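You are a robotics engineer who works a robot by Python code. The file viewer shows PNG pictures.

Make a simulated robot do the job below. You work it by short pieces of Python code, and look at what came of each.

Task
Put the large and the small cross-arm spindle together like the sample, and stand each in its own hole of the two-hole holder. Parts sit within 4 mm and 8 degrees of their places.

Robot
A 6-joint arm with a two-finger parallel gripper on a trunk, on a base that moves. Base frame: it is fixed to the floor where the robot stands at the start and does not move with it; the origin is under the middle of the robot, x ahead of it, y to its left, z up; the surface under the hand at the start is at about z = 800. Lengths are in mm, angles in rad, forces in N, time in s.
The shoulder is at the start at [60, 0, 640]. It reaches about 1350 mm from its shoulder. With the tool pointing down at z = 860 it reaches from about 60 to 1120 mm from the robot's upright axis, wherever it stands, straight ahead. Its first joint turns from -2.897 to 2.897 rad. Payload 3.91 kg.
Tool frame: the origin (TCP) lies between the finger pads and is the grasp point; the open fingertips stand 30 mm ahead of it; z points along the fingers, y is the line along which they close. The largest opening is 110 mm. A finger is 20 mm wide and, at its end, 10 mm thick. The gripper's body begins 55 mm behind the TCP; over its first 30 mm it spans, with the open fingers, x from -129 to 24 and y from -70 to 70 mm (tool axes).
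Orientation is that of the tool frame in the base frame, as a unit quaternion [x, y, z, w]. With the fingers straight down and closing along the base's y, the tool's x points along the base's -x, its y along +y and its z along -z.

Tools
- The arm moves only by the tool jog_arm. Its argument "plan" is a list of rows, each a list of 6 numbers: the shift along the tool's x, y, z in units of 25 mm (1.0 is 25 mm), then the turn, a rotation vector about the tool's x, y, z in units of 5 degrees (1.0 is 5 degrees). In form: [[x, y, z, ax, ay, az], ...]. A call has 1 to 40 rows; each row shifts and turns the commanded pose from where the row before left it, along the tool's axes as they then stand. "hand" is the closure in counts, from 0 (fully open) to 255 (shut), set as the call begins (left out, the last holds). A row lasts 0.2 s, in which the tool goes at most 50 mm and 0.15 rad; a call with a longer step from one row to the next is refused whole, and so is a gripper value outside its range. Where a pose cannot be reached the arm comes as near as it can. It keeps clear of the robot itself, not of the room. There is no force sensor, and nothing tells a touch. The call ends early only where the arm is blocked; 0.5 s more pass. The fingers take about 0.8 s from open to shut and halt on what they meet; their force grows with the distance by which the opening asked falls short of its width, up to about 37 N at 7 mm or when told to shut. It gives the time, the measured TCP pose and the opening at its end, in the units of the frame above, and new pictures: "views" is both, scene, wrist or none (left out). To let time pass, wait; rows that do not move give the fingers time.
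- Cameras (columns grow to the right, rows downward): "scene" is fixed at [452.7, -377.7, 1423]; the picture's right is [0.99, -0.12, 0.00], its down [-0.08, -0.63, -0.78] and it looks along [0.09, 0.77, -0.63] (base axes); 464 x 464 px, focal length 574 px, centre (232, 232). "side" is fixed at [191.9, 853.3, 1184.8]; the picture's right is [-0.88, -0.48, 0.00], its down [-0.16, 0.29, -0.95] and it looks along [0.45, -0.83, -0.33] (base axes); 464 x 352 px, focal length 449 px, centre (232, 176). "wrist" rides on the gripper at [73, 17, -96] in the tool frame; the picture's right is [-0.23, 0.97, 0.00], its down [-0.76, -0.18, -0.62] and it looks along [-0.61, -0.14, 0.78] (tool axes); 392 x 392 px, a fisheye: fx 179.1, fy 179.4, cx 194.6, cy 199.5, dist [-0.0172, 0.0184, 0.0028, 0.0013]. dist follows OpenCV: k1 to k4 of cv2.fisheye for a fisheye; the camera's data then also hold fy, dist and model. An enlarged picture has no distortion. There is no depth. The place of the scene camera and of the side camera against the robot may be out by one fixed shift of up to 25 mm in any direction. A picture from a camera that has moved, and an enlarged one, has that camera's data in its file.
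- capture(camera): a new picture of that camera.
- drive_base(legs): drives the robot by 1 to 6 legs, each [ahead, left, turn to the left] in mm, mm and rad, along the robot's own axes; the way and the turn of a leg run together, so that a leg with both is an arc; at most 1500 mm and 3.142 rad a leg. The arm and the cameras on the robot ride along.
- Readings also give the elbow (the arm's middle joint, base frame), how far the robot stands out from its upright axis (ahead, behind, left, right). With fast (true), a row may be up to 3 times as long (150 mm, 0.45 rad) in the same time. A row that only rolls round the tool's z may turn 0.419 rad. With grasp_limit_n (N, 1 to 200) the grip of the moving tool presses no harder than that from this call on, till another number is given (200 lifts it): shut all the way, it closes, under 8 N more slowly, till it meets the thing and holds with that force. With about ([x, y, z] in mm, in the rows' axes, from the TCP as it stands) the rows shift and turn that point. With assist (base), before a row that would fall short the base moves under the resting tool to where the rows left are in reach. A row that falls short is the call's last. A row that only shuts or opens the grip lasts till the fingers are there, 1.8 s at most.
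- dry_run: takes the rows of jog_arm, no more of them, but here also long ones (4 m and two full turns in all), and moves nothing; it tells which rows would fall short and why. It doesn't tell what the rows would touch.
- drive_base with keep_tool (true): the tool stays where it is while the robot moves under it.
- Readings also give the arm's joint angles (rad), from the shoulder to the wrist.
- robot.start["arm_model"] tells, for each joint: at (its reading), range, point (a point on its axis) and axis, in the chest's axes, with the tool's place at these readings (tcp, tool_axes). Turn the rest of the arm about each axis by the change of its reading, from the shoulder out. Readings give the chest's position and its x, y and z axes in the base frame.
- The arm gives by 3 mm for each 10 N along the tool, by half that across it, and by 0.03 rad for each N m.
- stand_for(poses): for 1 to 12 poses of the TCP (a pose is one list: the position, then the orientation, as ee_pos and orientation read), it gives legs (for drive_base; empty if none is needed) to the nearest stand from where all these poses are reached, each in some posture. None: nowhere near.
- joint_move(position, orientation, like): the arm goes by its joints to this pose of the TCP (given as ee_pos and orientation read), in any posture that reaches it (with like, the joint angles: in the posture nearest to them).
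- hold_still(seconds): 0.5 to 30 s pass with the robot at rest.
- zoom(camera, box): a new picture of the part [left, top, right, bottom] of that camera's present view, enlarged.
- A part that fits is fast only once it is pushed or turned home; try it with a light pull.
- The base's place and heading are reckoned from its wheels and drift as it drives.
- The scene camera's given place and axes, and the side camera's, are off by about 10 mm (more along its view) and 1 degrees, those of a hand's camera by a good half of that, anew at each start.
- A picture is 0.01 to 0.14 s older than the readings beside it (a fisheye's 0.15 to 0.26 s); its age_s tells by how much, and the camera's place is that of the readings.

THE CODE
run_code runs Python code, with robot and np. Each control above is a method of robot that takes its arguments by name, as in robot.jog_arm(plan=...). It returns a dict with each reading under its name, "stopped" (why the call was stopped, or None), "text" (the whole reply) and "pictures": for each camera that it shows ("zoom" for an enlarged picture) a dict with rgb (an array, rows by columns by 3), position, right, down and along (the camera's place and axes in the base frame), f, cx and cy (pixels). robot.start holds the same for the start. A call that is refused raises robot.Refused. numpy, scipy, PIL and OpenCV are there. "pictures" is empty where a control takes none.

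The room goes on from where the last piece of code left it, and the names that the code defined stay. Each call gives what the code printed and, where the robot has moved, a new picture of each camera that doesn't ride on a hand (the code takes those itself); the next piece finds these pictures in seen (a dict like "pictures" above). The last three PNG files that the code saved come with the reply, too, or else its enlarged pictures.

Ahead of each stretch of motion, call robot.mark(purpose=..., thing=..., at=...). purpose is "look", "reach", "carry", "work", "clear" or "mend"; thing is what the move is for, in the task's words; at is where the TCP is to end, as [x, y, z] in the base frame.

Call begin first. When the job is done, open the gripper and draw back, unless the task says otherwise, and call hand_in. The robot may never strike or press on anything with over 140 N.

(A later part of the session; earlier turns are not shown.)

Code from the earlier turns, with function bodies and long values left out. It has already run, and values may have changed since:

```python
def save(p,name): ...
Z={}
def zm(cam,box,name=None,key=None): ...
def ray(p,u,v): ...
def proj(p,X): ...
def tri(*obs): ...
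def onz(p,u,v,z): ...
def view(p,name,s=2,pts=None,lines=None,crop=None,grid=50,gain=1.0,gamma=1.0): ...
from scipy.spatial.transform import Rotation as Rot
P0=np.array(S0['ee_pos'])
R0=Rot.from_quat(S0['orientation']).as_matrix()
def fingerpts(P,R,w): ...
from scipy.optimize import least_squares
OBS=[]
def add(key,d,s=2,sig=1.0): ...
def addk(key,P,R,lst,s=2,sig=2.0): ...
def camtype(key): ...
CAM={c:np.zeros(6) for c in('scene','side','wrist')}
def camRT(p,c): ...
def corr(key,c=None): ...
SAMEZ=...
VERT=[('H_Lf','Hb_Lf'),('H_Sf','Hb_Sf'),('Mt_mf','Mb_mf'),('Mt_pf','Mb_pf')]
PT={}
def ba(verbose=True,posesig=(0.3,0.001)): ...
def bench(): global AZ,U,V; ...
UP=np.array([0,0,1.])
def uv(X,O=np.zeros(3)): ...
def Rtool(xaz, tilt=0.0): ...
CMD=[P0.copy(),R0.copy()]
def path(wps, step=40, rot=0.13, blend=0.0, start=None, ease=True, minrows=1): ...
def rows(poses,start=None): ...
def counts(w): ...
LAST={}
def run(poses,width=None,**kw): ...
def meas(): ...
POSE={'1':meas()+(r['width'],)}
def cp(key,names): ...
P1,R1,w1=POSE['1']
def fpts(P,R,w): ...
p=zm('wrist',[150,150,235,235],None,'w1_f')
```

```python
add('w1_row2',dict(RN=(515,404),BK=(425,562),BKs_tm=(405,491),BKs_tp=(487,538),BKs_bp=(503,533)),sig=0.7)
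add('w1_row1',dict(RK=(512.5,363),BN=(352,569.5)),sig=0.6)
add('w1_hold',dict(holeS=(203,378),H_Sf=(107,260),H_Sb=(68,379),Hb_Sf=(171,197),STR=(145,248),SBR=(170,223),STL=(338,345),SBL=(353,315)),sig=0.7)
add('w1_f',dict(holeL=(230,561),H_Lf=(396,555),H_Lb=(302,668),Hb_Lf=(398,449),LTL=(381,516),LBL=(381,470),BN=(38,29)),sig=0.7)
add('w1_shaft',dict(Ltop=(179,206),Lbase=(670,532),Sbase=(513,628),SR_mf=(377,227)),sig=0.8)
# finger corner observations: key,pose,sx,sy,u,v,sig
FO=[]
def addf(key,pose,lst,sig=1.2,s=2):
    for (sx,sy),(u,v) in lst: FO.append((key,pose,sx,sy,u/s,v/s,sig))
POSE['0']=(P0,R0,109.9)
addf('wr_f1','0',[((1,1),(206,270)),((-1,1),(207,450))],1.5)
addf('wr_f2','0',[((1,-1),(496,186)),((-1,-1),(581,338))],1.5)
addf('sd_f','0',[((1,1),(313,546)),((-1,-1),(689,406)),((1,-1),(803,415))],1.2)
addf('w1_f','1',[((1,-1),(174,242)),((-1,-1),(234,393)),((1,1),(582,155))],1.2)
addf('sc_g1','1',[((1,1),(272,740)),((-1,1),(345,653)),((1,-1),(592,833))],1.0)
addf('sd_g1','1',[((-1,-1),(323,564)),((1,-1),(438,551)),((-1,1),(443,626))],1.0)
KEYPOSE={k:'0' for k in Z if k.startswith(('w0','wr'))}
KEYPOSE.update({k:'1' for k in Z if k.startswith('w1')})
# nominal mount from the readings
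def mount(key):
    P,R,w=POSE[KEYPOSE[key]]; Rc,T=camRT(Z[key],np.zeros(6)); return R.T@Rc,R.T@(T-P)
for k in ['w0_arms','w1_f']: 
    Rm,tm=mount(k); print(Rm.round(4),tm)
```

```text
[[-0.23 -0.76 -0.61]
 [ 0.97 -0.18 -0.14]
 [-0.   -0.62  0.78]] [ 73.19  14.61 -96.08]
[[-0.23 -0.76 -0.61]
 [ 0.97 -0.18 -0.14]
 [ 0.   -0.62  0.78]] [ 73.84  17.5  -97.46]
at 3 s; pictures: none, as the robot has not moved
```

```python
np.set_printoptions(precision=4,suppress=True,linewidth=150)
for k in Z:
    if k.startswith('w'): print(k,Z[k]['position'],Z[k]['right'],Z[k]['along'])
r=robot.capture(camera='wrist'); print(r['text']); print(r.keys()); print({k:v for k,v in r['pictures']['wrist'].items() if k!='rgb'})
print(LAST['text'])
for k in ['w0_arms','w1_f']: 
    Rm,tm=mount(k); print(Rm.round(4),tm)
np.set_printoptions(precision=2,suppress=True,linewidth=150)
```

```text
wr0 [ 395.7  468.6 1241. ] [ 0.2278  0.9738 -0.0013] [ 0.6065 -0.143  -0.7822]
wr_grip0 [ 395.7  468.6 1241. ] [ 0.2278  0.9738 -0.0013] [ 0.6065 -0.143  -0.7822]
wr_f1 [ 395.7  468.6 1241. ] [ 0.2278  0.9738 -0.0013] [ 0.6065 -0.143  -0.7822]
wr_f2 [ 395.7  468.6 1241. ] [ 0.2278  0.9738 -0.0013] [ 0.6065 -0.143  -0.7822]
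w0_shaft [ 395.7  468.6 1241. ] [ 0.2278  0.9738 -0.0013] [ 0.6065 -0.143  -0.7822]
w0_sample [ 395.7  468.6 1241. ] [ 0.2278  0.9738 -0.0013] [ 0.6065 -0.143  -0.7822]
w0_arms [ 395.7  468.6 1241. ] [ 0.2278  0.9738 -0.0013] [ 0.6065 -0.143  -0.7822]
w1_row2 [ 499.   149.1 1135.4] [-0.6915  0.7224 -0.0036] [ 0.4518  0.4285 -0.7824]
w1_row1 [ 499.   149.1 1135.4] [-0.6915  0.7224 -0.0036] [ 0.4518  0.4285 -0.7824]
w1_hold [ 499.   149.1 1135.4] [-0.6915  0.7224 -0.0036] [ 0.4518  0.4285 -0.7824]
w1_shaft [ 499.   149.1 1135.4] [-0.6915  0.7224 -0.0036] [ 0.4518  0.4285 -0.7824]
w1_f [ 499.   149.1 1135.4] [-0.6915  0.7224 -0.0036] [ 0.4518  0.4285 -0.7824]
taken
dict_keys(['stopped', 'text', 'taken', 'pictures'])
{'position': array([ 499. ,  149.1, 1135.4]), 'right': array([-0.6915,  0.7224, -0.0036]), 'down': array([0.5637, 0.5427, 0.6227]), 'along': array([ 0.4518,  0.4285, -0.7824]), 'f': 179.1, 'cx': 194.6, 'cy': 199.5, 'fy': 179.4, 'dist': array([-0.0172,  0.0184,  0.0028,  0.0013]), 'model': 'fisheye', 'age_s': 0.244}
time_s: 3.2
ee_pos: [554.1, 201.2, 1037.9]
orientation: [-0.476, 0.879, -0.001, 0.0]
width: 37.8
joint angles: [-0.389, -0.11, 0.0, 1.744, -0.003, 1.504, -0.602]
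elbow: [41.7, -4.9, 1232.9]
joints allow a turn about the tool's z of: [3.491, -2.269]
robot x, y, heading: [-6.2, 1.2, 0.003]
stands out: [675.0, 305.0, 321.0, 305.0]
chest position: [62.0, 1.0, 639.8]
chest axes: [[1.0, 0.0, -0.0023], [0.0, 1.0, -0.0006], [0.0023, 0.0006, 1.0]]
[[-0.2278 -0.7606 -0.608 ]
 [ 0.9737 -0.1786 -0.1414]
 [-0.0011 -0.6242  0.7812]] [ 73.1923  14.6077 -96.0832]
[[-0.2271 -0.7619 -0.6065]
 [ 0.9739 -0.1766 -0.1428]
 [ 0.0017 -0.6231  0.7821]] [ 73.8365  17.5005 -97.4606]
at 3 s; pictures: none, as the robot has not moved
```

```python
def orth(R): U_,_,Vt=np.linalg.svd(R); return U_@Vt
MR0=orth(np.array([[-0.2275,-0.7613,-0.6072],[0.9738,-0.1776,-0.1421],[0.0003,-0.6236,0.7817]])); MT0=np.array([73.2,17.,-96.3])
PRI={}   # pose prior: (P,R)
def setprior(i,wkey):
    P,R,w=POSE[i]; Rc,T=camRT(Z[wkey],np.zeros(6)); R2=Rc@MR0.T; P2=T-R2@MT0
    PRI[i]=((P+P2)/2,orth(R+R2)); return P,P2,1e3*Rot.from_matrix(R2@R.T).as_rotvec()
print(setprior('0','w0_arms')); print(setprior('1','w1_f'))
DP={i:np.zeros(6) for i in PRI}
FP=np.array([0.5,10.,30.])  # pad gap offset per side, half width, tip z
SC=np.array([1,1,1,1e-3,1e-3,1e-3])
def truepose(i,d=None):
    d=DP[i] if d is None else d; P,R=PRI[i]; return P+d[:3],Rot.from_rotvec(d[3:]).as_matrix()@R
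def camof(key,C=None,D=None):
    C=CAM if C is None else C; D=DP if D is None else D; t=camtype(key)
    if t!='wrist': return camRT(Z[key],C[t])
    P,R=truepose(KEYPOSE[key],D[KEYPOSE[key]]); c=C['wrist']
    return R@MR0@Rot.from_rotvec(c[3:]).as_matrix(),P+R@(MT0+MR0@c[:3])
def corr(key):
    R,T=camof(key); q=dict(Z[key]); q.update(position=T,right=R[:,0],down=R[:,1],along=R[:,2]); return q
def ba(verbose=True):
    global FP
    from collections import Counter
    cnt=Counter(o[1] for o in OBS); names=[n for n in cnt if cnt[n]>=2]
    ob=[o for o in OBS if o[1] in names]
    for n in names:
        if n not in PT: PT[n]=tri(*[(corr(k),u,v) for k,m,u,v,s in ob if m==n])[0]
    idx={n:i for i,n in enumerate(names)}; cs=['scene','side','wrist']; ps=list(PRI)
    for i in ps: DP.setdefault(i,np.zeros(6))
    allk=[o[0] for o in ob]+[o[0] for o in FO]
    grp=lambda k:(camtype(k) if camtype(k)!='wrist' else KEYPOSE[k])
    rep={grp(k):k for k in allk}; gs=list(rep); gi=np.array([gs.index(grp(k)) for k in allk])
    I=np.array([[Z[k]['f'],Z[k]['cx'],Z[k]['cy']] for k in allk])
    uvs=np.array([o[2:5] for o in ob]+[o[4:7] for o in FO]); pi=np.array([idx[o[1]] for o in ob])
    fi=np.array([ps.index(o[1]) for o in FO]); fs=np.array([[o[2],o[3],POSE[o[1]][2]] for o in FO])
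    n0=18+3+6*len(ps)
    def res(x,split=False):
        C={c:x[6*i:6*i+6]*SC for i,c in enumerate(cs)}; F=x[18:21]; D={p:x[21+6*i:27+6*i]*SC for i,p in enumerate(ps)}
        X=x[n0:].reshape(-1,3)
        RT=[camof(rep[g],C,D) for g in gs]; Rc=np.array([a for a,b in RT])[gi]; Tc=np.array([b for a,b in RT])[gi]
        TP=[truepose(p,D[p]) for p in ps]; Pp=np.array([a for a,b in TP])[fi]; Rp=np.array([b for a,b in TP])[fi]
        T=np.stack([fs[:,0]*F[1],fs[:,1]*(fs[:,2]/2+F[0]),np.full(len(fs),F[2])],1)
        W=np.vstack([X[pi],Pp+np.einsum('nij,nj->ni',Rp,T)])
        Y=np.einsum('nji,nj->ni',Rc,W-Tc)
        r=(I[:,1:]+I[:,:1]*Y[:,:2]/Y[:,2:]-uvs[:,:2])/uvs[:,2:]
        if split: return r
        r3=[C['scene'][:3]/20,C['scene'][3:]/0.017,C['side'][:3]/20,C['side'][3:]/0.017,C['wrist'][:3]/6,C['wrist'][3:]/0.01,(F-[0.5,10,30])/[1,0.6,0.3]]
        for p in ps: r3.append(D[p]/np.array([.8,.8,.8,.0015,.0015,.0015]))
        for g in SAMEZ:
            z=np.array([X[idx[n],2] for n in g if n in idx]); r3.append((z-z.mean())/0.15)
        for a,b in VERT: r3.append((X[idx[a],:2]-X[idx[b],:2])/0.3)
        return np.concatenate([r.ravel()]+r3)
    x0=np.concatenate([CAM[c]/SC for c in cs]+[FP]+[DP[p]/SC for p in ps]+[PT[n] for n in names])
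    s=least_squares(res,x0,loss='soft_l1',f_scale=2.0,max_nfev=30)
    x=s.x
    for i,c in enumerate(cs): CAM[c]=x[6*i:6*i+6]*SC
    FP=x[18:21].copy()
    for i,p in enumerate(ps): DP[p]=x[21+6*i:27+6*i]*SC
    for n in names: PT[n]=x[n0:].reshape(-1,3)[idx[n]].copy()
    r=res(x,True); sd=np.sqrt(np.diag(np.linalg.inv(s.jac.T@s.jac))); bench()
    if verbose:
        print('rms',np.sqrt((r[:len(ob)]**2).mean()),np.sqrt((r[len(ob):]**2).mean()),'FP',FP,'AZ',AZ)
        for i,c in enumerate(cs): print(c,x[6*i:6*i+6],'sd',sd[6*i:6*i+6])
        for i,p in enumerate(ps): print('pose',p,x[21+6*i:27+6*i])
        for o,e,sg in zip(ob+FO,r,uvs[:,2]):
            if np.abs(e).max()>2.0: print('  big',o[:4],e*sg)
    return {n:sd[n0:].reshape(-1,3)[idx[n]] for n in names}
sd=ba()
for n in ['holeL','holeS','RK','RN','BK','BN','Lbase','Ltop','Sbase','Stop','Hb_Lf']: print(n,PT[n],uv(PT[n]),sd[n])
```

```text
(array([ 468.7,  453.8, 1144.8]), array([ 468.81,  451.5 , 1144.65]), array([ 1.16, -1.08, -0.31]))
(array([ 554.1,  201.2, 1037.9]), array([ 553.36,  200.83, 1039.01]), array([-1.43, -0.49,  0.39]))
rms 0.558961951144023 0.656716743546204 FP [ 0.67  9.57 30.01] AZ 10.333327338446614
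scene [ -1.22  -3.73 -31.93  10.97   3.25  -4.87] sd [2.   1.35 2.93 1.53 2.34 2.04]
side [  7.74  -8.85 -14.12  -3.14   1.81  -1.49] sd [1.56 1.04 2.35 1.23 2.12 2.34]
wrist [ 1.9  -3.75 -6.59 -3.81 -3.17  1.4 ] sd [0.31 0.45 0.57 2.42 1.86 1.64]
pose 0 [ 0.14  0.11  0.15 -1.18 -0.12  1.19]
pose 1 [-0.12 -0.09 -0.2   0.22  0.55 -1.03]
  big ('w1_f', '1', -1, -1) [0.28 2.95]
holeL [719.21 295.88 844.97] [760.61 162.07 844.97] [1.03 0.81 1.24]
holeS [746.21 148.26 845.  ] [760.7   12.01 845.  ] [1.17 0.96 1.24]
RK [577.94 178.66 832.76] [600.61  72.1  832.76] [0.84 0.8  1.12]
RN [616.58  33.1  821.91] [612.52 -78.03 821.91] [1.04 1.14 1.21]
BK [670.73  33.41 835.85] [665.84 -87.45 835.85] [1.12 1.16 1.21]
BN [647.13 181.96 823.07] [669.27  62.93 823.07] [0.94 0.82 1.22]
Lbase [515.6  502.5  817.53] [597.37 401.86 817.53] [0.95 0.89 1.21]
Ltop [552.73 301.35 817.23] [597.82 197.32 817.23] [0.82 0.69 1.16]
Sbase [572.14 504.8  817.05] [653.41 393.98 817.05] [0.95 0.92 1.26]
Stop [602.81 337.76 816.87] [653.62 224.16 816.87] [0.86 0.72 1.22]
Hb_Lf [689.81 325.43 800.27] [737.   196.42 800.27] [0.98 0.78 1.37]
at 3 s; pictures: none, as the robot has not moved
```

```python
def sync(i):
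    P,R=truepose(i); CMD[0],CMD[1]=P.copy(),R.copy()
sync('1')
Rpick=Rtool(AZ-90)
pre=PT['RN']-31*V; pre[2]=885
r=run(path([(pre+UP*45,Rpick),(pre,Rpick)],blend=30))
def stop(i,box=[100,100,290,290]):
    POSE[i]=meas()+(LAST['width'],); k='w'+i+'_all'; zm('wrist',box,None,k); KEYPOSE[k]=i; DP[i]=np.zeros(6)
    P,P2,e=setprior(i,k); print('ee',P,'cam',P2,'cmd',CMD[0],'e',e)
def wz(i,name,box):
    k='w'+i+'_'+name; zm('wrist',box,None,k); KEYPOSE[k]=i; return k
stop('2')
view(robot.capture(camera='wrist')['pictures']['wrist'],'a.png')
```

```text
rows 9 stopped None t 5.5 P [620.8   2.1 885.4] dP [-1.34 -0.51  0.4 ] dR mrad [ 1.28  1.54 -0.57] w 37.8 q [-0.003, -0.031, 0.0, 1.948, 0.002, 1.223, -1.747]
ee [620.8   2.1 885.4] cam [621.44   2.74 885.35] cmd [622.14   2.61 885.  ] e [-0.5   0.65 -0.13]
at 6 s; pictures: scene, side, a.png
```

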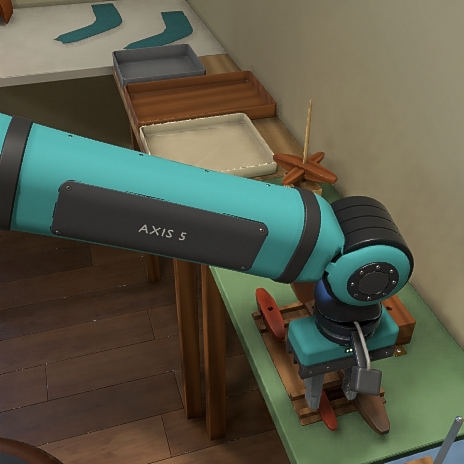

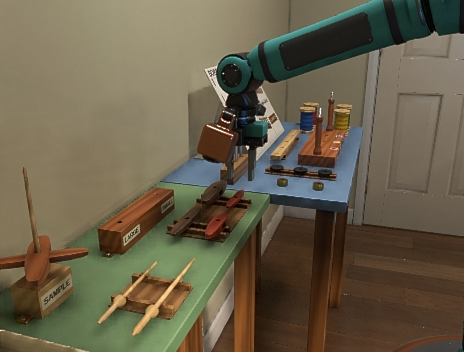

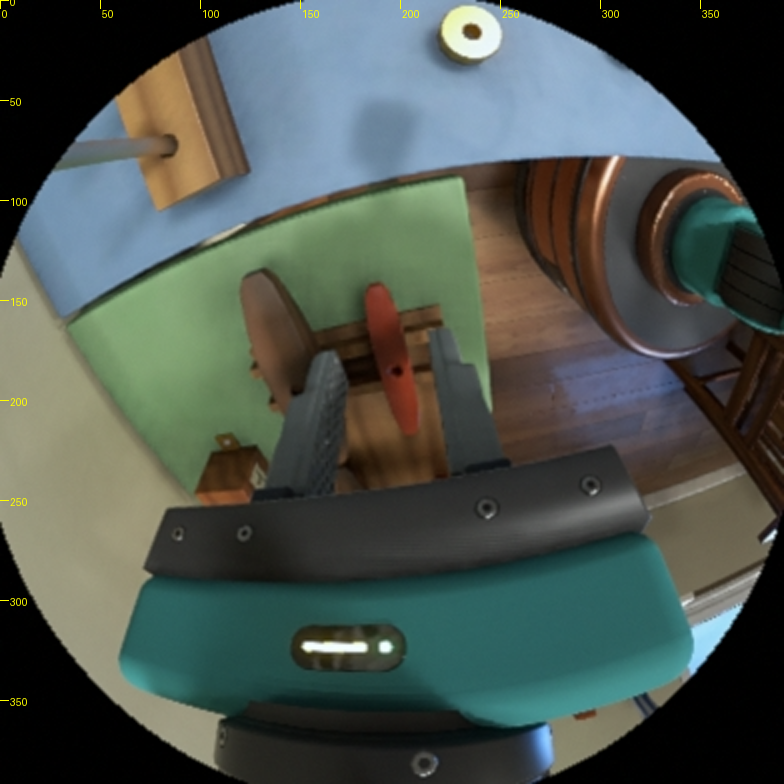

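```python
P2,R2=truepose('2')
def fpts(i):
    P,R=truepose(i); w=POSE[i][2]; return np.array([P+R@np.array([x*FP[1],s*(w/2+FP[0]),FP[2]]) for s in(1,-1) for x in(1,-1)])
k=wz('2','rn',[150,135,235,220]); view(Z[k],'a.png',gamma=0.7,pts=cp(k,['RN','RN_pf','RN_pb']))
p=zm('scene',[290,355,367,432],None,'sc_g2'); view(p,'b.png',gamma=0.6,pts=proj(corr('sc_g2'),fpts('2')))
p=zm('side',[195,150,272,208],None,'sd_g2'); view(p,'c.png',gamma=0.6,pts=proj(corr('sd_g2'),fpts('2')))
```

```text
at 6 s; pictures: a.png, b.png, c.png
```

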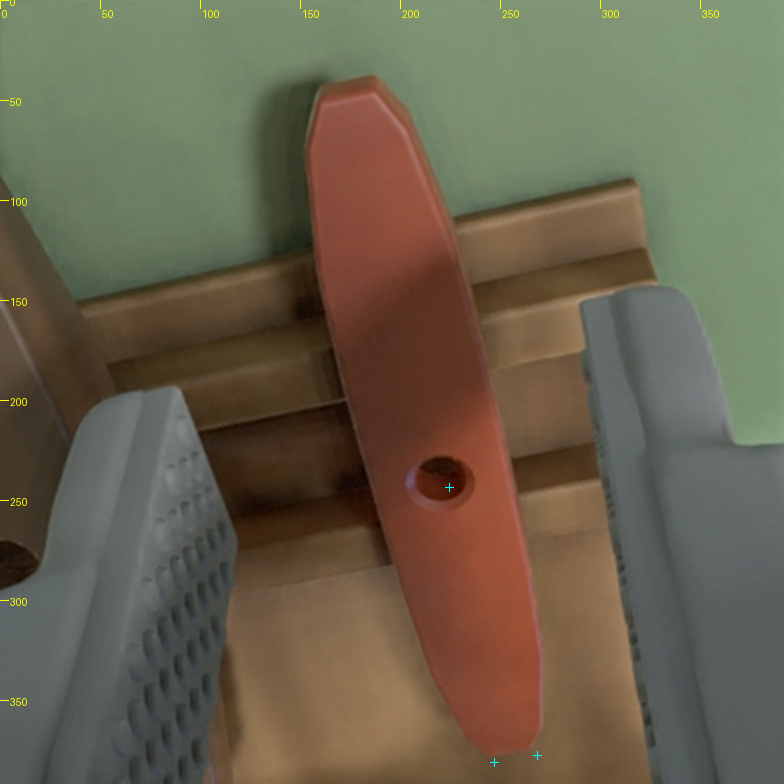

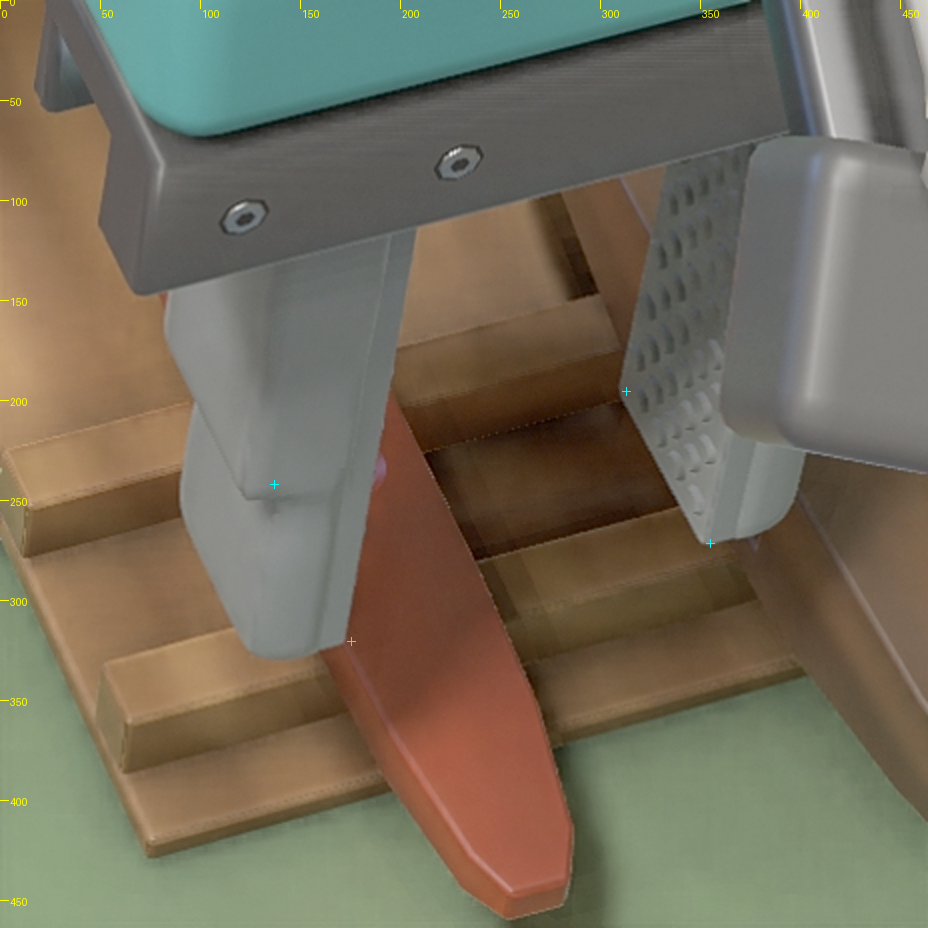

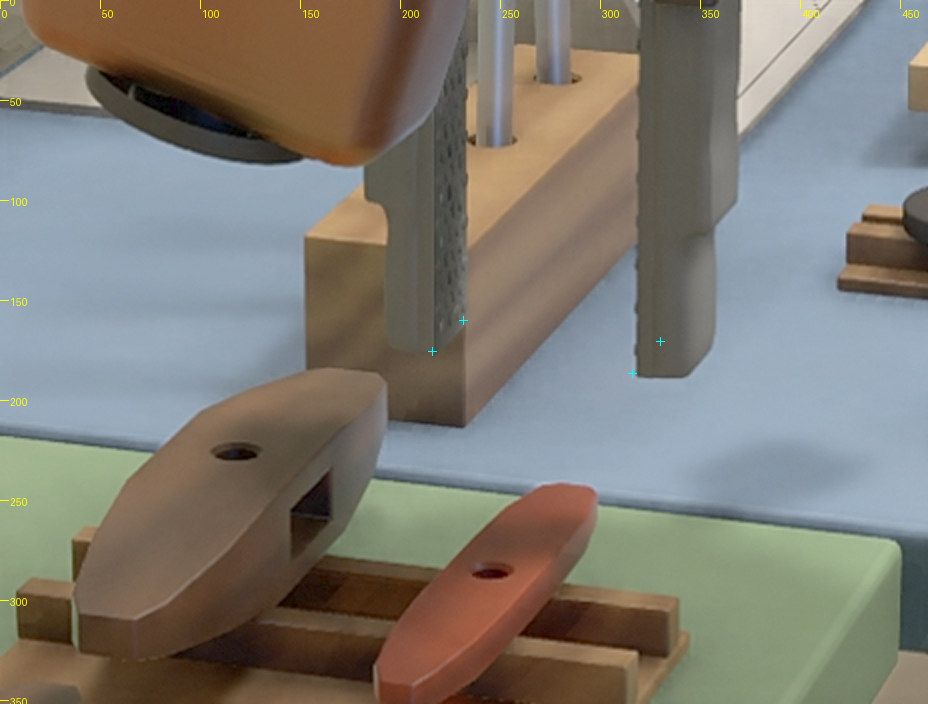

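```python
k=wz('2','bk',[90,125,200,255]); view(Z[k],'a.png',gamma=0.7,pts=cp(k,['BK','H_Sf','H_Sb','Hb_Sf','BKs_tm','BKs_bm']))
```

```text
at 6 s; pictures: a.png
```

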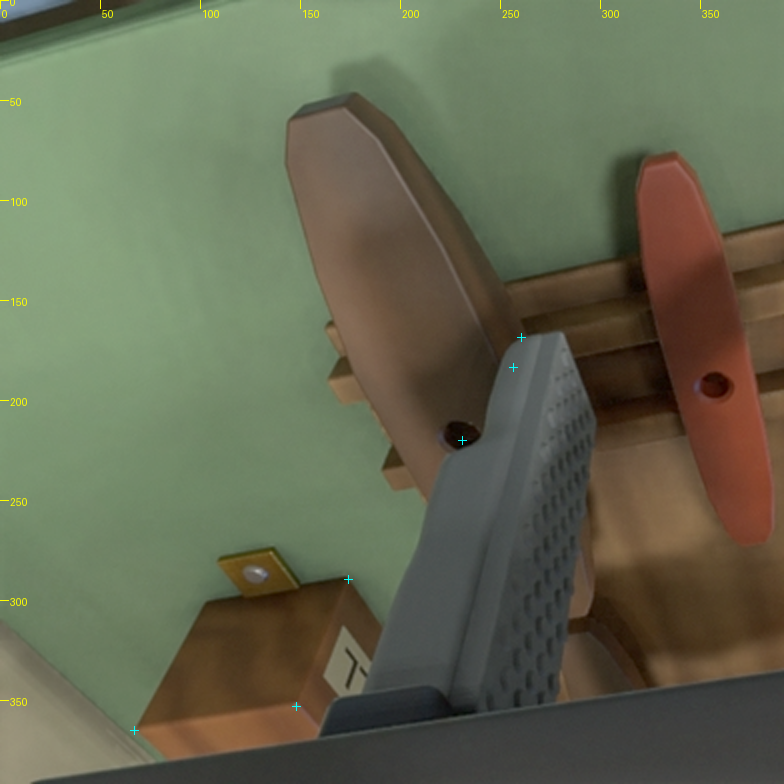

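```python
add('w2_rn',dict(RN=(439,483),RN_mf=(376,91),RN_mb=(322,98),RN_pf=(529,748),RN_pb=(486,754)),sig=0.9)
add('sc_arms2',dict(RN_mf=(346,828),RN_mb=(388,820),BK_mf=(806,851),BK_mb=(878,833)),sig=0.7)
add('w2_bk',dict(BK_mb=(289,121),BK_mf=(349,107),H_Sf=(297,706),Hb_Sf=(346,577),Hb_Sb=(206,602),H_Sb=(136,727),SBR=(344,625),STR=(323,674)),sig=0.8)
addf('sc_g2','2',[((1,1),(345,643)),((1,-1),(705,543)),((-1,-1),(620,393))],1.0)
addf('sd_g2','2',[((-1,-1),(434,353)),((1,-1),(467,322)),((-1,1),(637,376))],1.0)
addf('w2_rn','2',[((1,-1),(179,387)),((1,1),(581,302))],1.0)
add('sc_arms1',dict(RK_mf=(284,716),RK_mb=(339,706),BN_mf=(802,762),BN_mb=(847,752)),sig=0.7)
add('w1_row1',dict(RK_mf=(316,192),RK_mb=(297,229),RK_pf=(711,468),RK_pb=(695,499),BN_mf=(100,406),BN_mb=(87,433)),sig=0.9)
sd=ba()
for n in ['holeL','holeS','RK','RN','BK','BN','Hb_Lf','RN_mf','RN_mb','RN_pf','RN_pb','RK_mf','RK_mb','RK_pf','RK_pb','BN_mf','BN_mb','BN_pf','BN_pb','BK_mf','BK_mb','BK_pf','BK_pb','RKs_tp','RKs_bp','RKs_tm','RKs_bm','BKs_tp','BKs_bp','BKs_tm','BKs_bm']: print(n,PT[n],uv(PT[n]),sd[n])
def axis(n):
    d=PT[n+'_pf']+PT[n+'_pb']-PT[n+'_mf']-PT[n+'_mb']; return np.degrees(np.arctan2(d[1],d[0])),np.linalg.norm(d)/2
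for n in ['RN','RK','BN','BK']: print(n,axis(n))
P,R=truepose('2'); print(P,uv(P),1e3*Rot.from_matrix(R@Rpick.T).as_rotvec())
```

```text
rms 0.6234229913501195 0.702437019152864 FP [ 0.74  9.56 30.01] AZ 10.288879199757604
scene [ -1.78  -2.01 -31.    13.07   4.48  -6.63] sd [1.59 1.19 1.73 1.27 1.98 1.52]
side [  7.22  -7.47 -13.33  -1.3    2.03   1.3 ] sd [1.37 0.96 1.71 1.   1.62 1.95]
wrist [ 1.86 -4.2  -7.14 -7.56 -3.2   1.39] sd [0.27 0.39 0.45 1.98 1.61 1.42]
pose 0 [ 0.16  0.27 -0.26 -0.6   0.57  0.79]
pose 1 [ 0.18 -0.23 -0.32 -0.73  0.97 -0.88]
pose 2 [-0.32 -0.03  0.56  2.21 -0.57  0.52]
  big ('sc_hold', 'H_Sf', 302.0, 356.5) [ 0.29 -1.27]
  big ('w2_bk', 'BK_mf', 174.5, 53.5) [-2.24  0.54]
holeL [719.62 295.81 845.8 ] [760.88 162.52 845.8 ] [0.69 0.66 0.79]
holeS [746.49 148.2  845.83] [760.96  12.48 845.83] [0.71 0.65 0.8 ]
RK [578.53 178.66 833.07] [601.14  72.45 833.07] [0.58 0.54 0.72]
RN [617.24  33.09 822.26] [613.22 -77.69 822.26] [0.63 0.64 0.76]
BK [671.09  33.42 836.45] [666.27 -86.98 836.45] [0.67 0.66 0.77]
BN [647.66 181.94 823.65] [669.74  63.33 823.65] [0.61 0.55 0.77]
Hb_Lf [690.32 325.42 801.13] [737.34 196.89 801.13] [0.7  0.66 0.85]
RN_mf [622.43 -17.44 819.5 ] [ 609.3  -128.33  819.5 ] [0.69 0.84 1.27]
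RN_mb [628.33 -16.86 819.35] [ 615.22 -128.82  819.35] [0.7  0.86 1.33]
RN_pf [606.    83.67 820.06] [611.2  -25.91 820.06] [0.61 0.62 0.77]
RN_pb [612.37  84.68 820.04] [617.65 -26.06 820.04] [0.61 0.62 0.77]
RK_mf [582.54 127.45 826.92] [595.94  21.35 826.92] [0.61 0.65 0.88]
RK_mb [590.88 128.48 826.88] [604.32  20.88 826.88] [0.6  0.62 0.86]
RK_pf [566.51 228.81 827.06] [598.27 123.94 827.06] [0.6  0.56 0.73]
RK_pb [574.48 230.7  826.75] [606.45 124.38 826.75] [0.6  0.56 0.73]
BN_mf [656.6  115.57 821.09] [666.68  -3.57 821.09] [0.65 0.66 0.89]
BN_mb [663.53 116.39 821.52] [673.65  -4.   821.52] [0.66 0.66 0.89]
BN_pf [631.95 247.96 821.37] [666.08 131.1  821.37] [0.63 0.6  0.77]
BN_pb [639.5  249.48 821.14] [673.78 131.25 821.14] [0.63 0.6  0.77]
BK_mf [678.53 -32.51 827.49] [ 661.81 -153.18  827.49] [0.9  0.97 1.58]
BK_mb [689.16 -30.63 826.92] [ 672.61 -153.23  826.92] [0.89 0.92 1.45]
BK_pf [653.92  99.34 829.2 ] [661.15 -19.05 829.2 ] [0.63 0.62 0.77]
BK_pb [664.35 101.03 829.12] [671.71 -19.25 829.12] [0.64 0.62 0.78]
RKs_tp [565.38 186.44 828.27] [589.59  82.46 828.27] [0.59 0.57 0.72]
RKs_bp [565.26 186.51 819.04] [589.48  82.55 819.04] [0.6  0.57 0.74]
RKs_tm [568.46 167.43 827.94] [589.23  63.21 827.94] [0.59 0.57 0.73]
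RKs_bm [568.39 167.   818.91] [589.08  62.8  818.91] [0.6  0.58 0.74]
BKs_tp [654.42  42.55 830.63] [651.5  -75.02 830.63] [0.66 0.64 0.77]
BKs_bp [654.3   42.45 820.16] [651.36 -75.1  820.16] [0.66 0.64 0.78]
BKs_tm [658.85  19.67 830.29] [651.77 -98.32 830.29] [0.67 0.67 0.77]
BKs_bm [658.7   18.99 819.94] [651.5  -98.96 819.94] [0.69 0.69 0.81]
RN (np.float64(99.08015334570116), np.float64(102.61511856398565))
RK (np.float64(99.05146033485813), np.float64(103.06964424447706))
BN (np.float64(100.3901677615978), np.float64(134.95517517998834))
BK (np.float64(100.62270254780141), np.float64(134.06545223376963))
[620.8    2.39 885.93] [ 611.24 -108.53  885.93] [ 3.24  1.29 -0.11]
at 6 s; pictures: none, as the robot has not moved
```

```python
def hv(az): a=np.radians(az); return np.array([np.cos(a),np.sin(a),0])
sync('2')
aRN=99.08
Rg=Rtool(aRN+180); g=PT['RN']-31*hv(aRN); g[2]=842.5
r=run(path([(g+UP*15,Rg),(g,Rg)],step=20,blend=8))
stop('3')
k=wz('3','rn',[135,100,255,240]); view(Z[k],'a.png',gamma=0.7,pts=cp(k,['RN','RN_pf','RN_pb','RN_mf','RN_mb']))
p=zm('scene',[290,365,367,442],None,'sc_g3'); view(p,'b.png',gamma=0.6,pts=proj(corr('sc_g3'),fpts('3')))
p=zm('side',[195,165,272,223],None,'sd_g3'); view(p,'c.png',gamma=0.6,pts=proj(corr('sd_g3'),fpts('3')))
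```

```text
rows 5 stopped None t 6.9 P [622.9   2.9 840.6] dP [ 0.77  0.42 -1.9 ] dR mrad [2.6  3.04 0.06] w 37.8 q [-0.003, -0.005, 0.0, 2.002, 0.002, 1.145, -1.728]
ee [622.9   2.9 840.6] cam [623.26   1.05 839.46] cmd [622.13   2.48 842.5 ] e [-2.85  1.9   1.29]
at 7 s; pictures: scene, side, a.png, b.png, c.png
```

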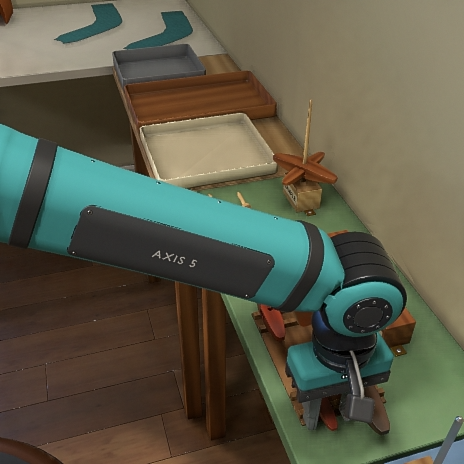

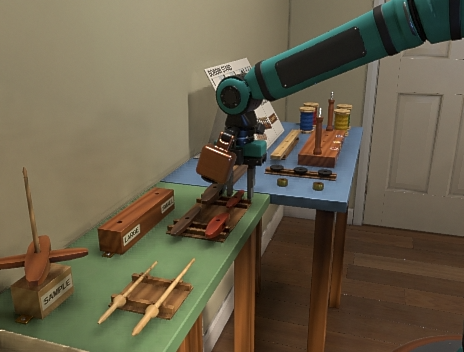

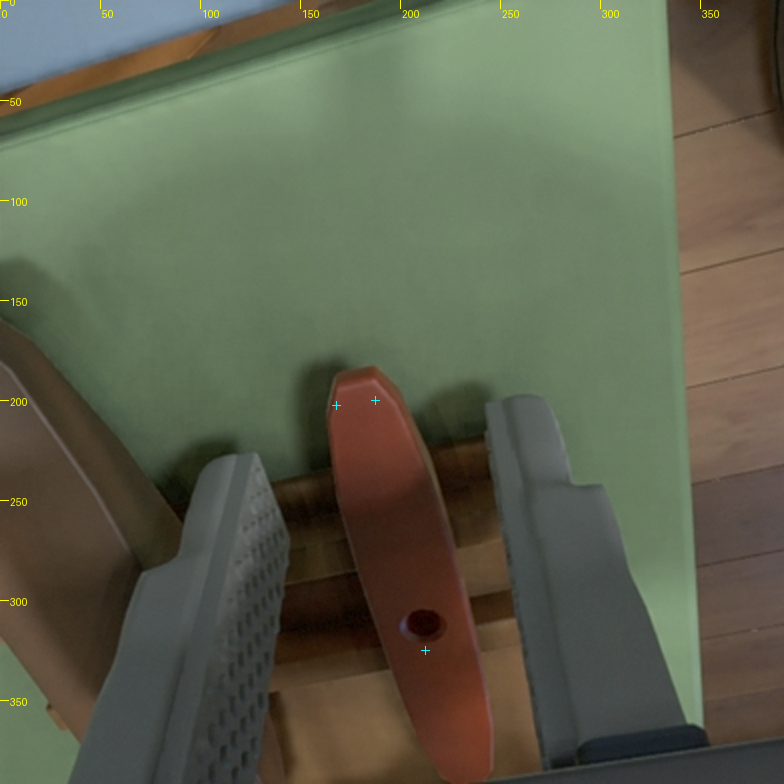

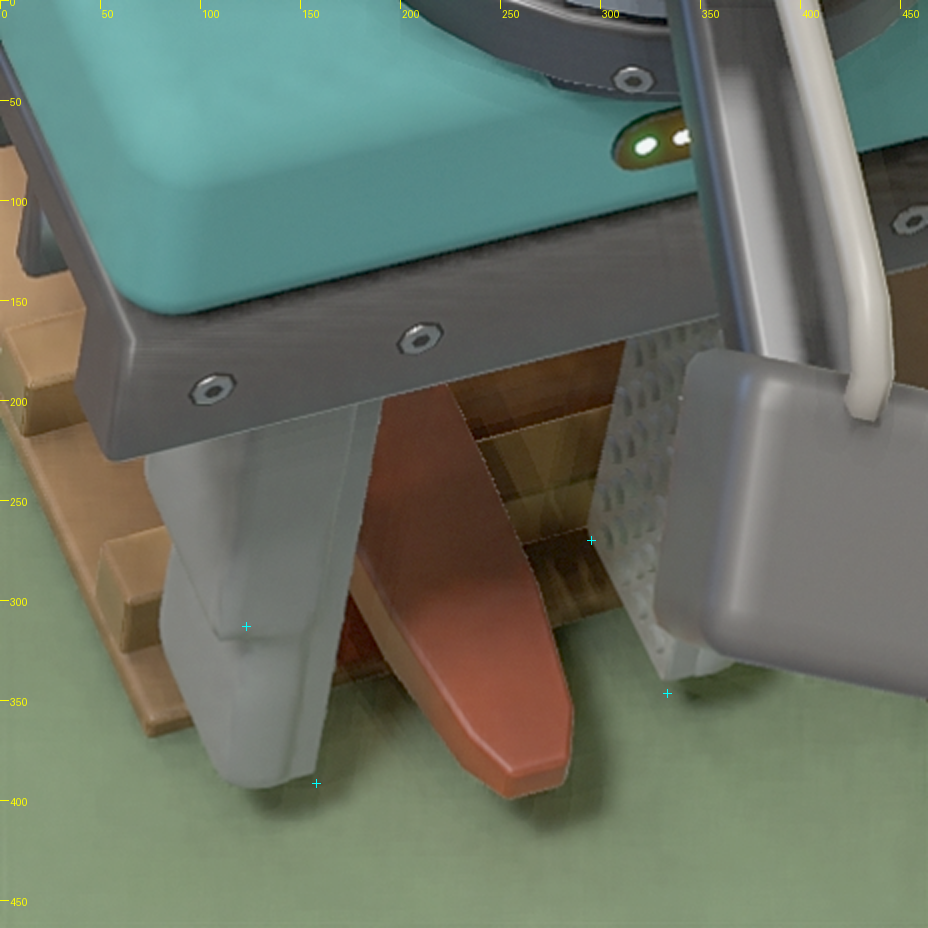

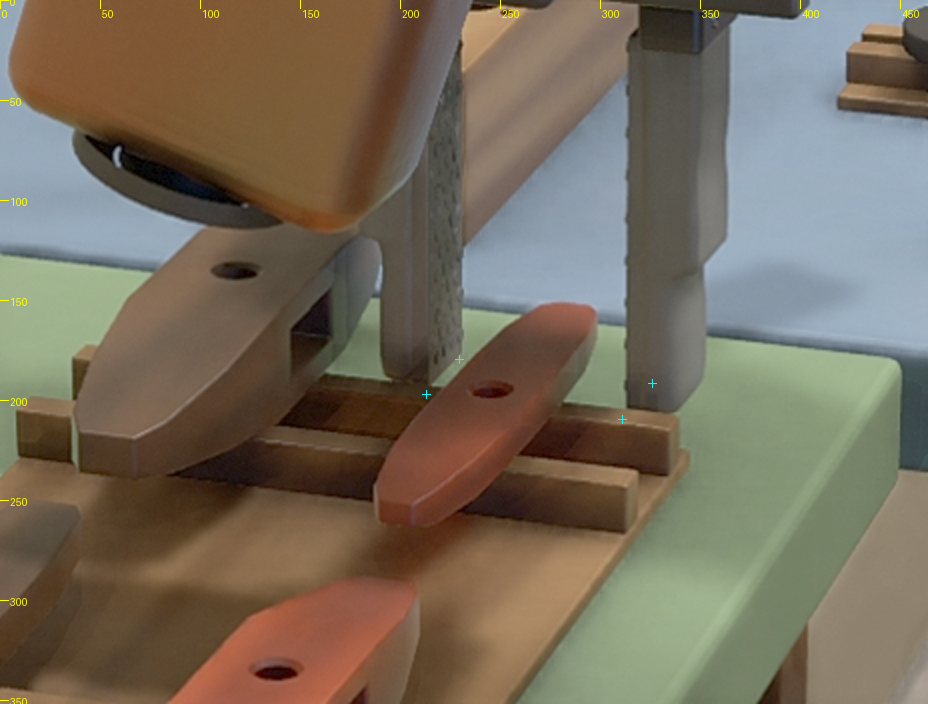

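```python
def setprior(i,wkey):
    P,R,w=POSE[i]; Rc,T=camRT(Z[wkey],np.zeros(6)); R2=Rc@MR0.T; P2=T-R2@MT0
    PRI[i]=((P+P2+3*CMD[0])/5,orth(R+R2+2*CMD[1])); return P,P2,1e3*Rot.from_matrix(R2@R.T).as_rotvec()
setprior('3','w3_all')
add('w3_rn',dict(RN=(423,625),RN_mf=(376,380),RN_mb=(336,385)),sig=0.8)
addf('sc_g3','3',[((1,1),(315,771)),((1,-1),(665,681)),((-1,-1),(588,530))],1.0)
addf('sd_g3','3',[((-1,-1),(429,382)),((1,-1),(463,348)),((-1,1),(627,408))],1.5)
addf('w3_rn','3',[((1,-1),(257,452)),((1,1),(486,403))],1.0)
sd=ba()
P,R=truepose('3'); print(P,P-CMD[0],1e3*Rot.from_matrix(R@CMD[1].T).as_rotvec())
for n in ['RN','RN_mf','RN_mb','RN_pf','RN_pb']: print(n,PT[n],R.T@(PT[n]-P))
r=run([tuple(CMD)],width=0)
stop('4')
k=wz('4','rn',[150,155,230,240]); view(Z[k],'a.png',gamma=0.7,pts=cp(k,['RN','RN_pf','RN_pb','RN_mf','RN_mb']))
p=zm('scene',[290,365,367,442],None,'sc_g4'); view(p,'b.png',gamma=0.6,pts=cp('sc_g4',['RN_mf','RN_mb']))
p=zm('side',[195,165,272,223],None,'sd_g4'); view(p,'c.png',gamma=0.6,pts=cp('sd_g4',['RN','RN_pf','RN_pb']))
```

```text
rms 0.8763870804866843 0.8438618102629922 FP [ 0.75  9.54 30.01] AZ 10.291142268627507
scene [ -1.57  -1.43 -30.94  13.57   4.19  -6.69] sd [1.53 1.17 1.5  1.24 1.94 1.4 ]
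side [  7.27  -7.26 -13.67  -1.39   1.96   1.37] sd [1.34 0.96 1.61 0.96 1.5  1.91]
wrist [ 1.72 -3.95 -7.32 -6.88 -2.47  1.51] sd [0.26 0.38 0.42 1.92 1.57 1.4 ]
pose 0 [ 0.12  0.36 -0.43 -0.8   0.52  0.67]
pose 1 [ 0.18 -0.18 -0.61 -0.51  0.68 -1.03]
pose 2 [-0.37 -0.18  0.31  1.87 -0.54  0.51]
pose 3 [ 0.09  0.03  0.69 -0.32  0.33  0.23]
  big ('sc_hold', 'H_Sf', 302.0, 356.5) [ 0.31 -1.29]
  big ('w2_bk', 'BK_mf', 174.5, 53.5) [-2.13  0.52]
  big ('w3_rn', 'RN', 211.5, 312.5) [-0.05  7.  ]
  big ('w3_rn', 'RN_mf', 188.0, 190.0) [-1.15  4.39]
  big ('w3_rn', 'RN_mb', 168.0, 192.5) [-0.4   4.66]
  big ('sc_g3', '3', -1, -1) [ 0.8  -2.31]
[622.6   2.3 842.2] [ 0.47 -0.17 -0.3 ] [0.27 2.33 0.58]
RN [617.25  33.03 821.76] [-31.18   0.37  20.47]
RN_mf [622.19 -17.96 819.88] [19.96  3.56 22.32]
RN_mb [628.2  -17.21 819.38] [20.17 -2.49 22.8 ]
RN_pf [605.97  83.73 819.74] [-83.02   3.47  22.52]
RN_pb [612.35  84.74 819.72] [-83.01  -2.99  22.53]
rows 1 stopped None t 7.4 P [623.4   3.  840.5] dP [ 1.27  0.52 -2.  ] dR mrad [ 0.22 -2.82  0.06] w 16.2 q [-0.003, -0.007, 0.0, 2.005, 0.002, 1.136, -1.726]
ee [623.4   3.  840.5] cam [623.78   1.34 841.28] cmd [622.13   2.48 842.5 ] e [ 0.52 -0.95  0.19]
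at 7 s; pictures: scene, side, a.png, b.png, c.png
```

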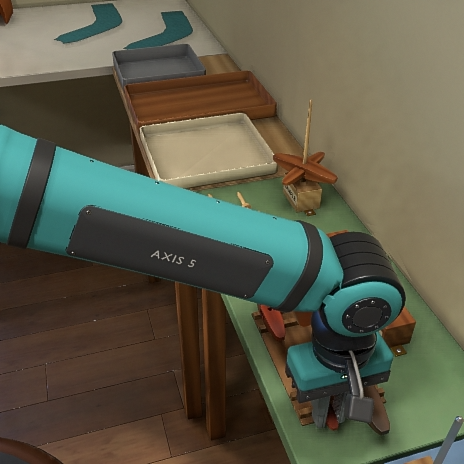

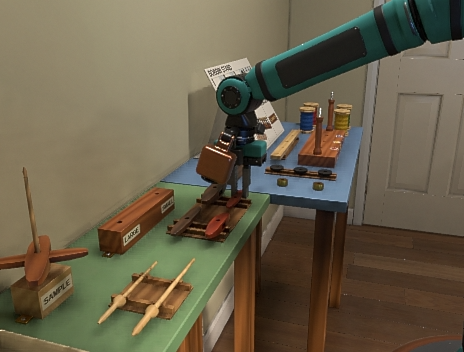

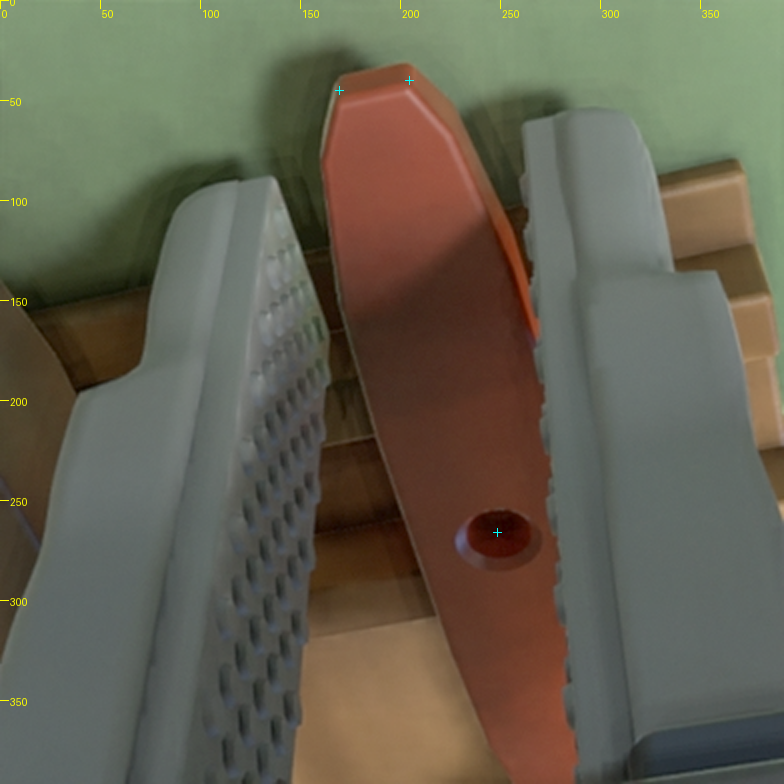

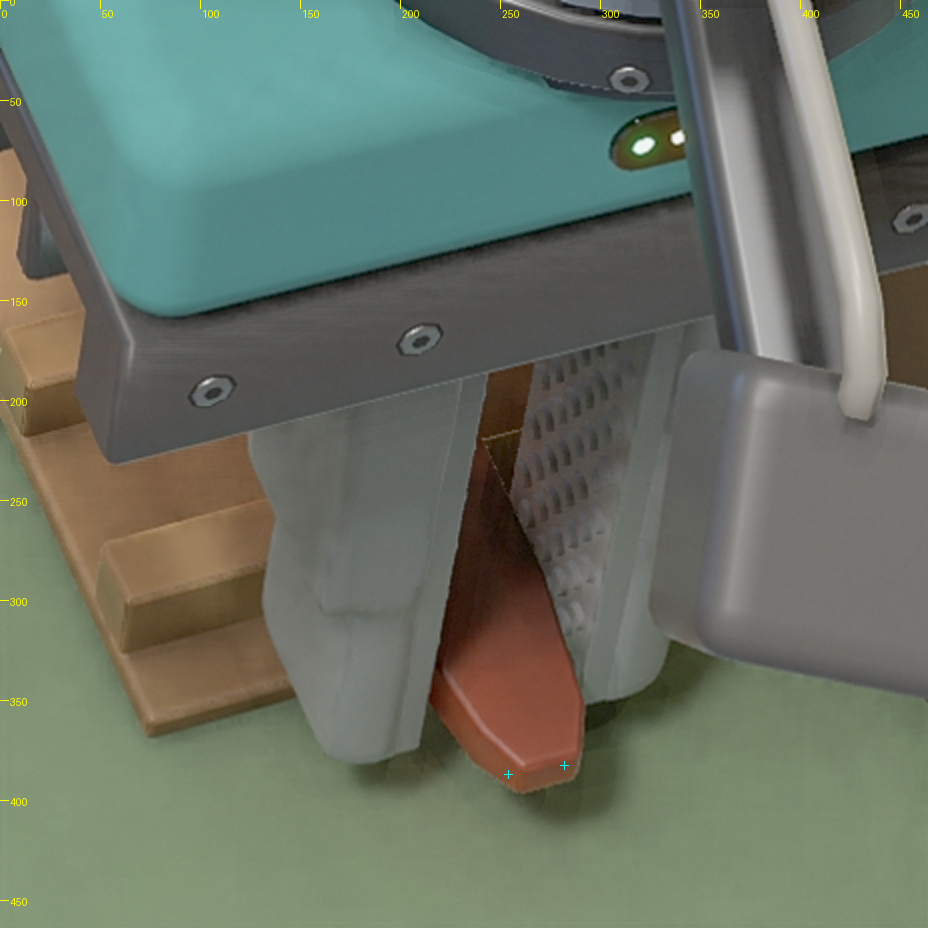

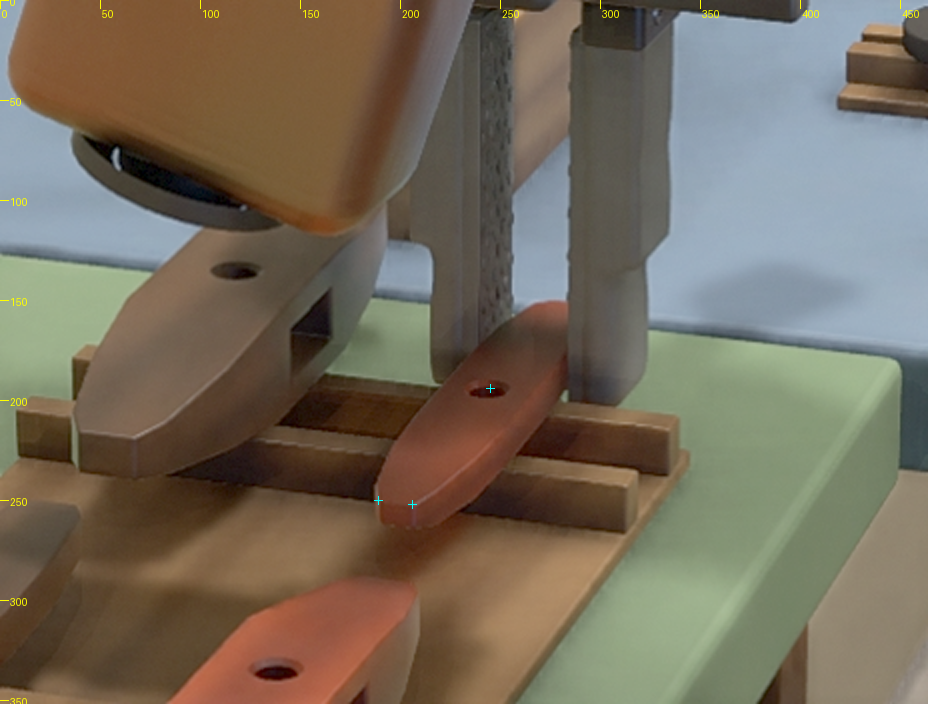

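```python
old=Z['w4_rn']
OBS[:]=[o for o in OBS if o[0]!='w3_rn']; FO[:]=[o for o in FO if o[1]!='3']
k=wz('4','rn',[150,155,230,240]); print(Z[k]['position'],old['position'],Z[k]['age_s'])
view(Z[k],'a.png',gamma=0.7,pts=cp(k,['RN','RN_pf','RN_pb','RN_mf','RN_mb']))
p=zm('scene',[290,365,367,442],None,'sc_g4'); view(p,'b.png',gamma=0.6,pts=cp('sc_g4',['RN_mf','RN_mb']))
p=zm('side',[195,165,272,223],None,'sd_g4'); view(p,'c.png',gamma=0.6,pts=cp('sd_g4',['RN','RN_pf','RN_pb']))
```

```text
[618.2 -73.7 937.5] [618.2 -73.7 937.5] 0.237
at 7 s; pictures: a.png, b.png, c.png
```

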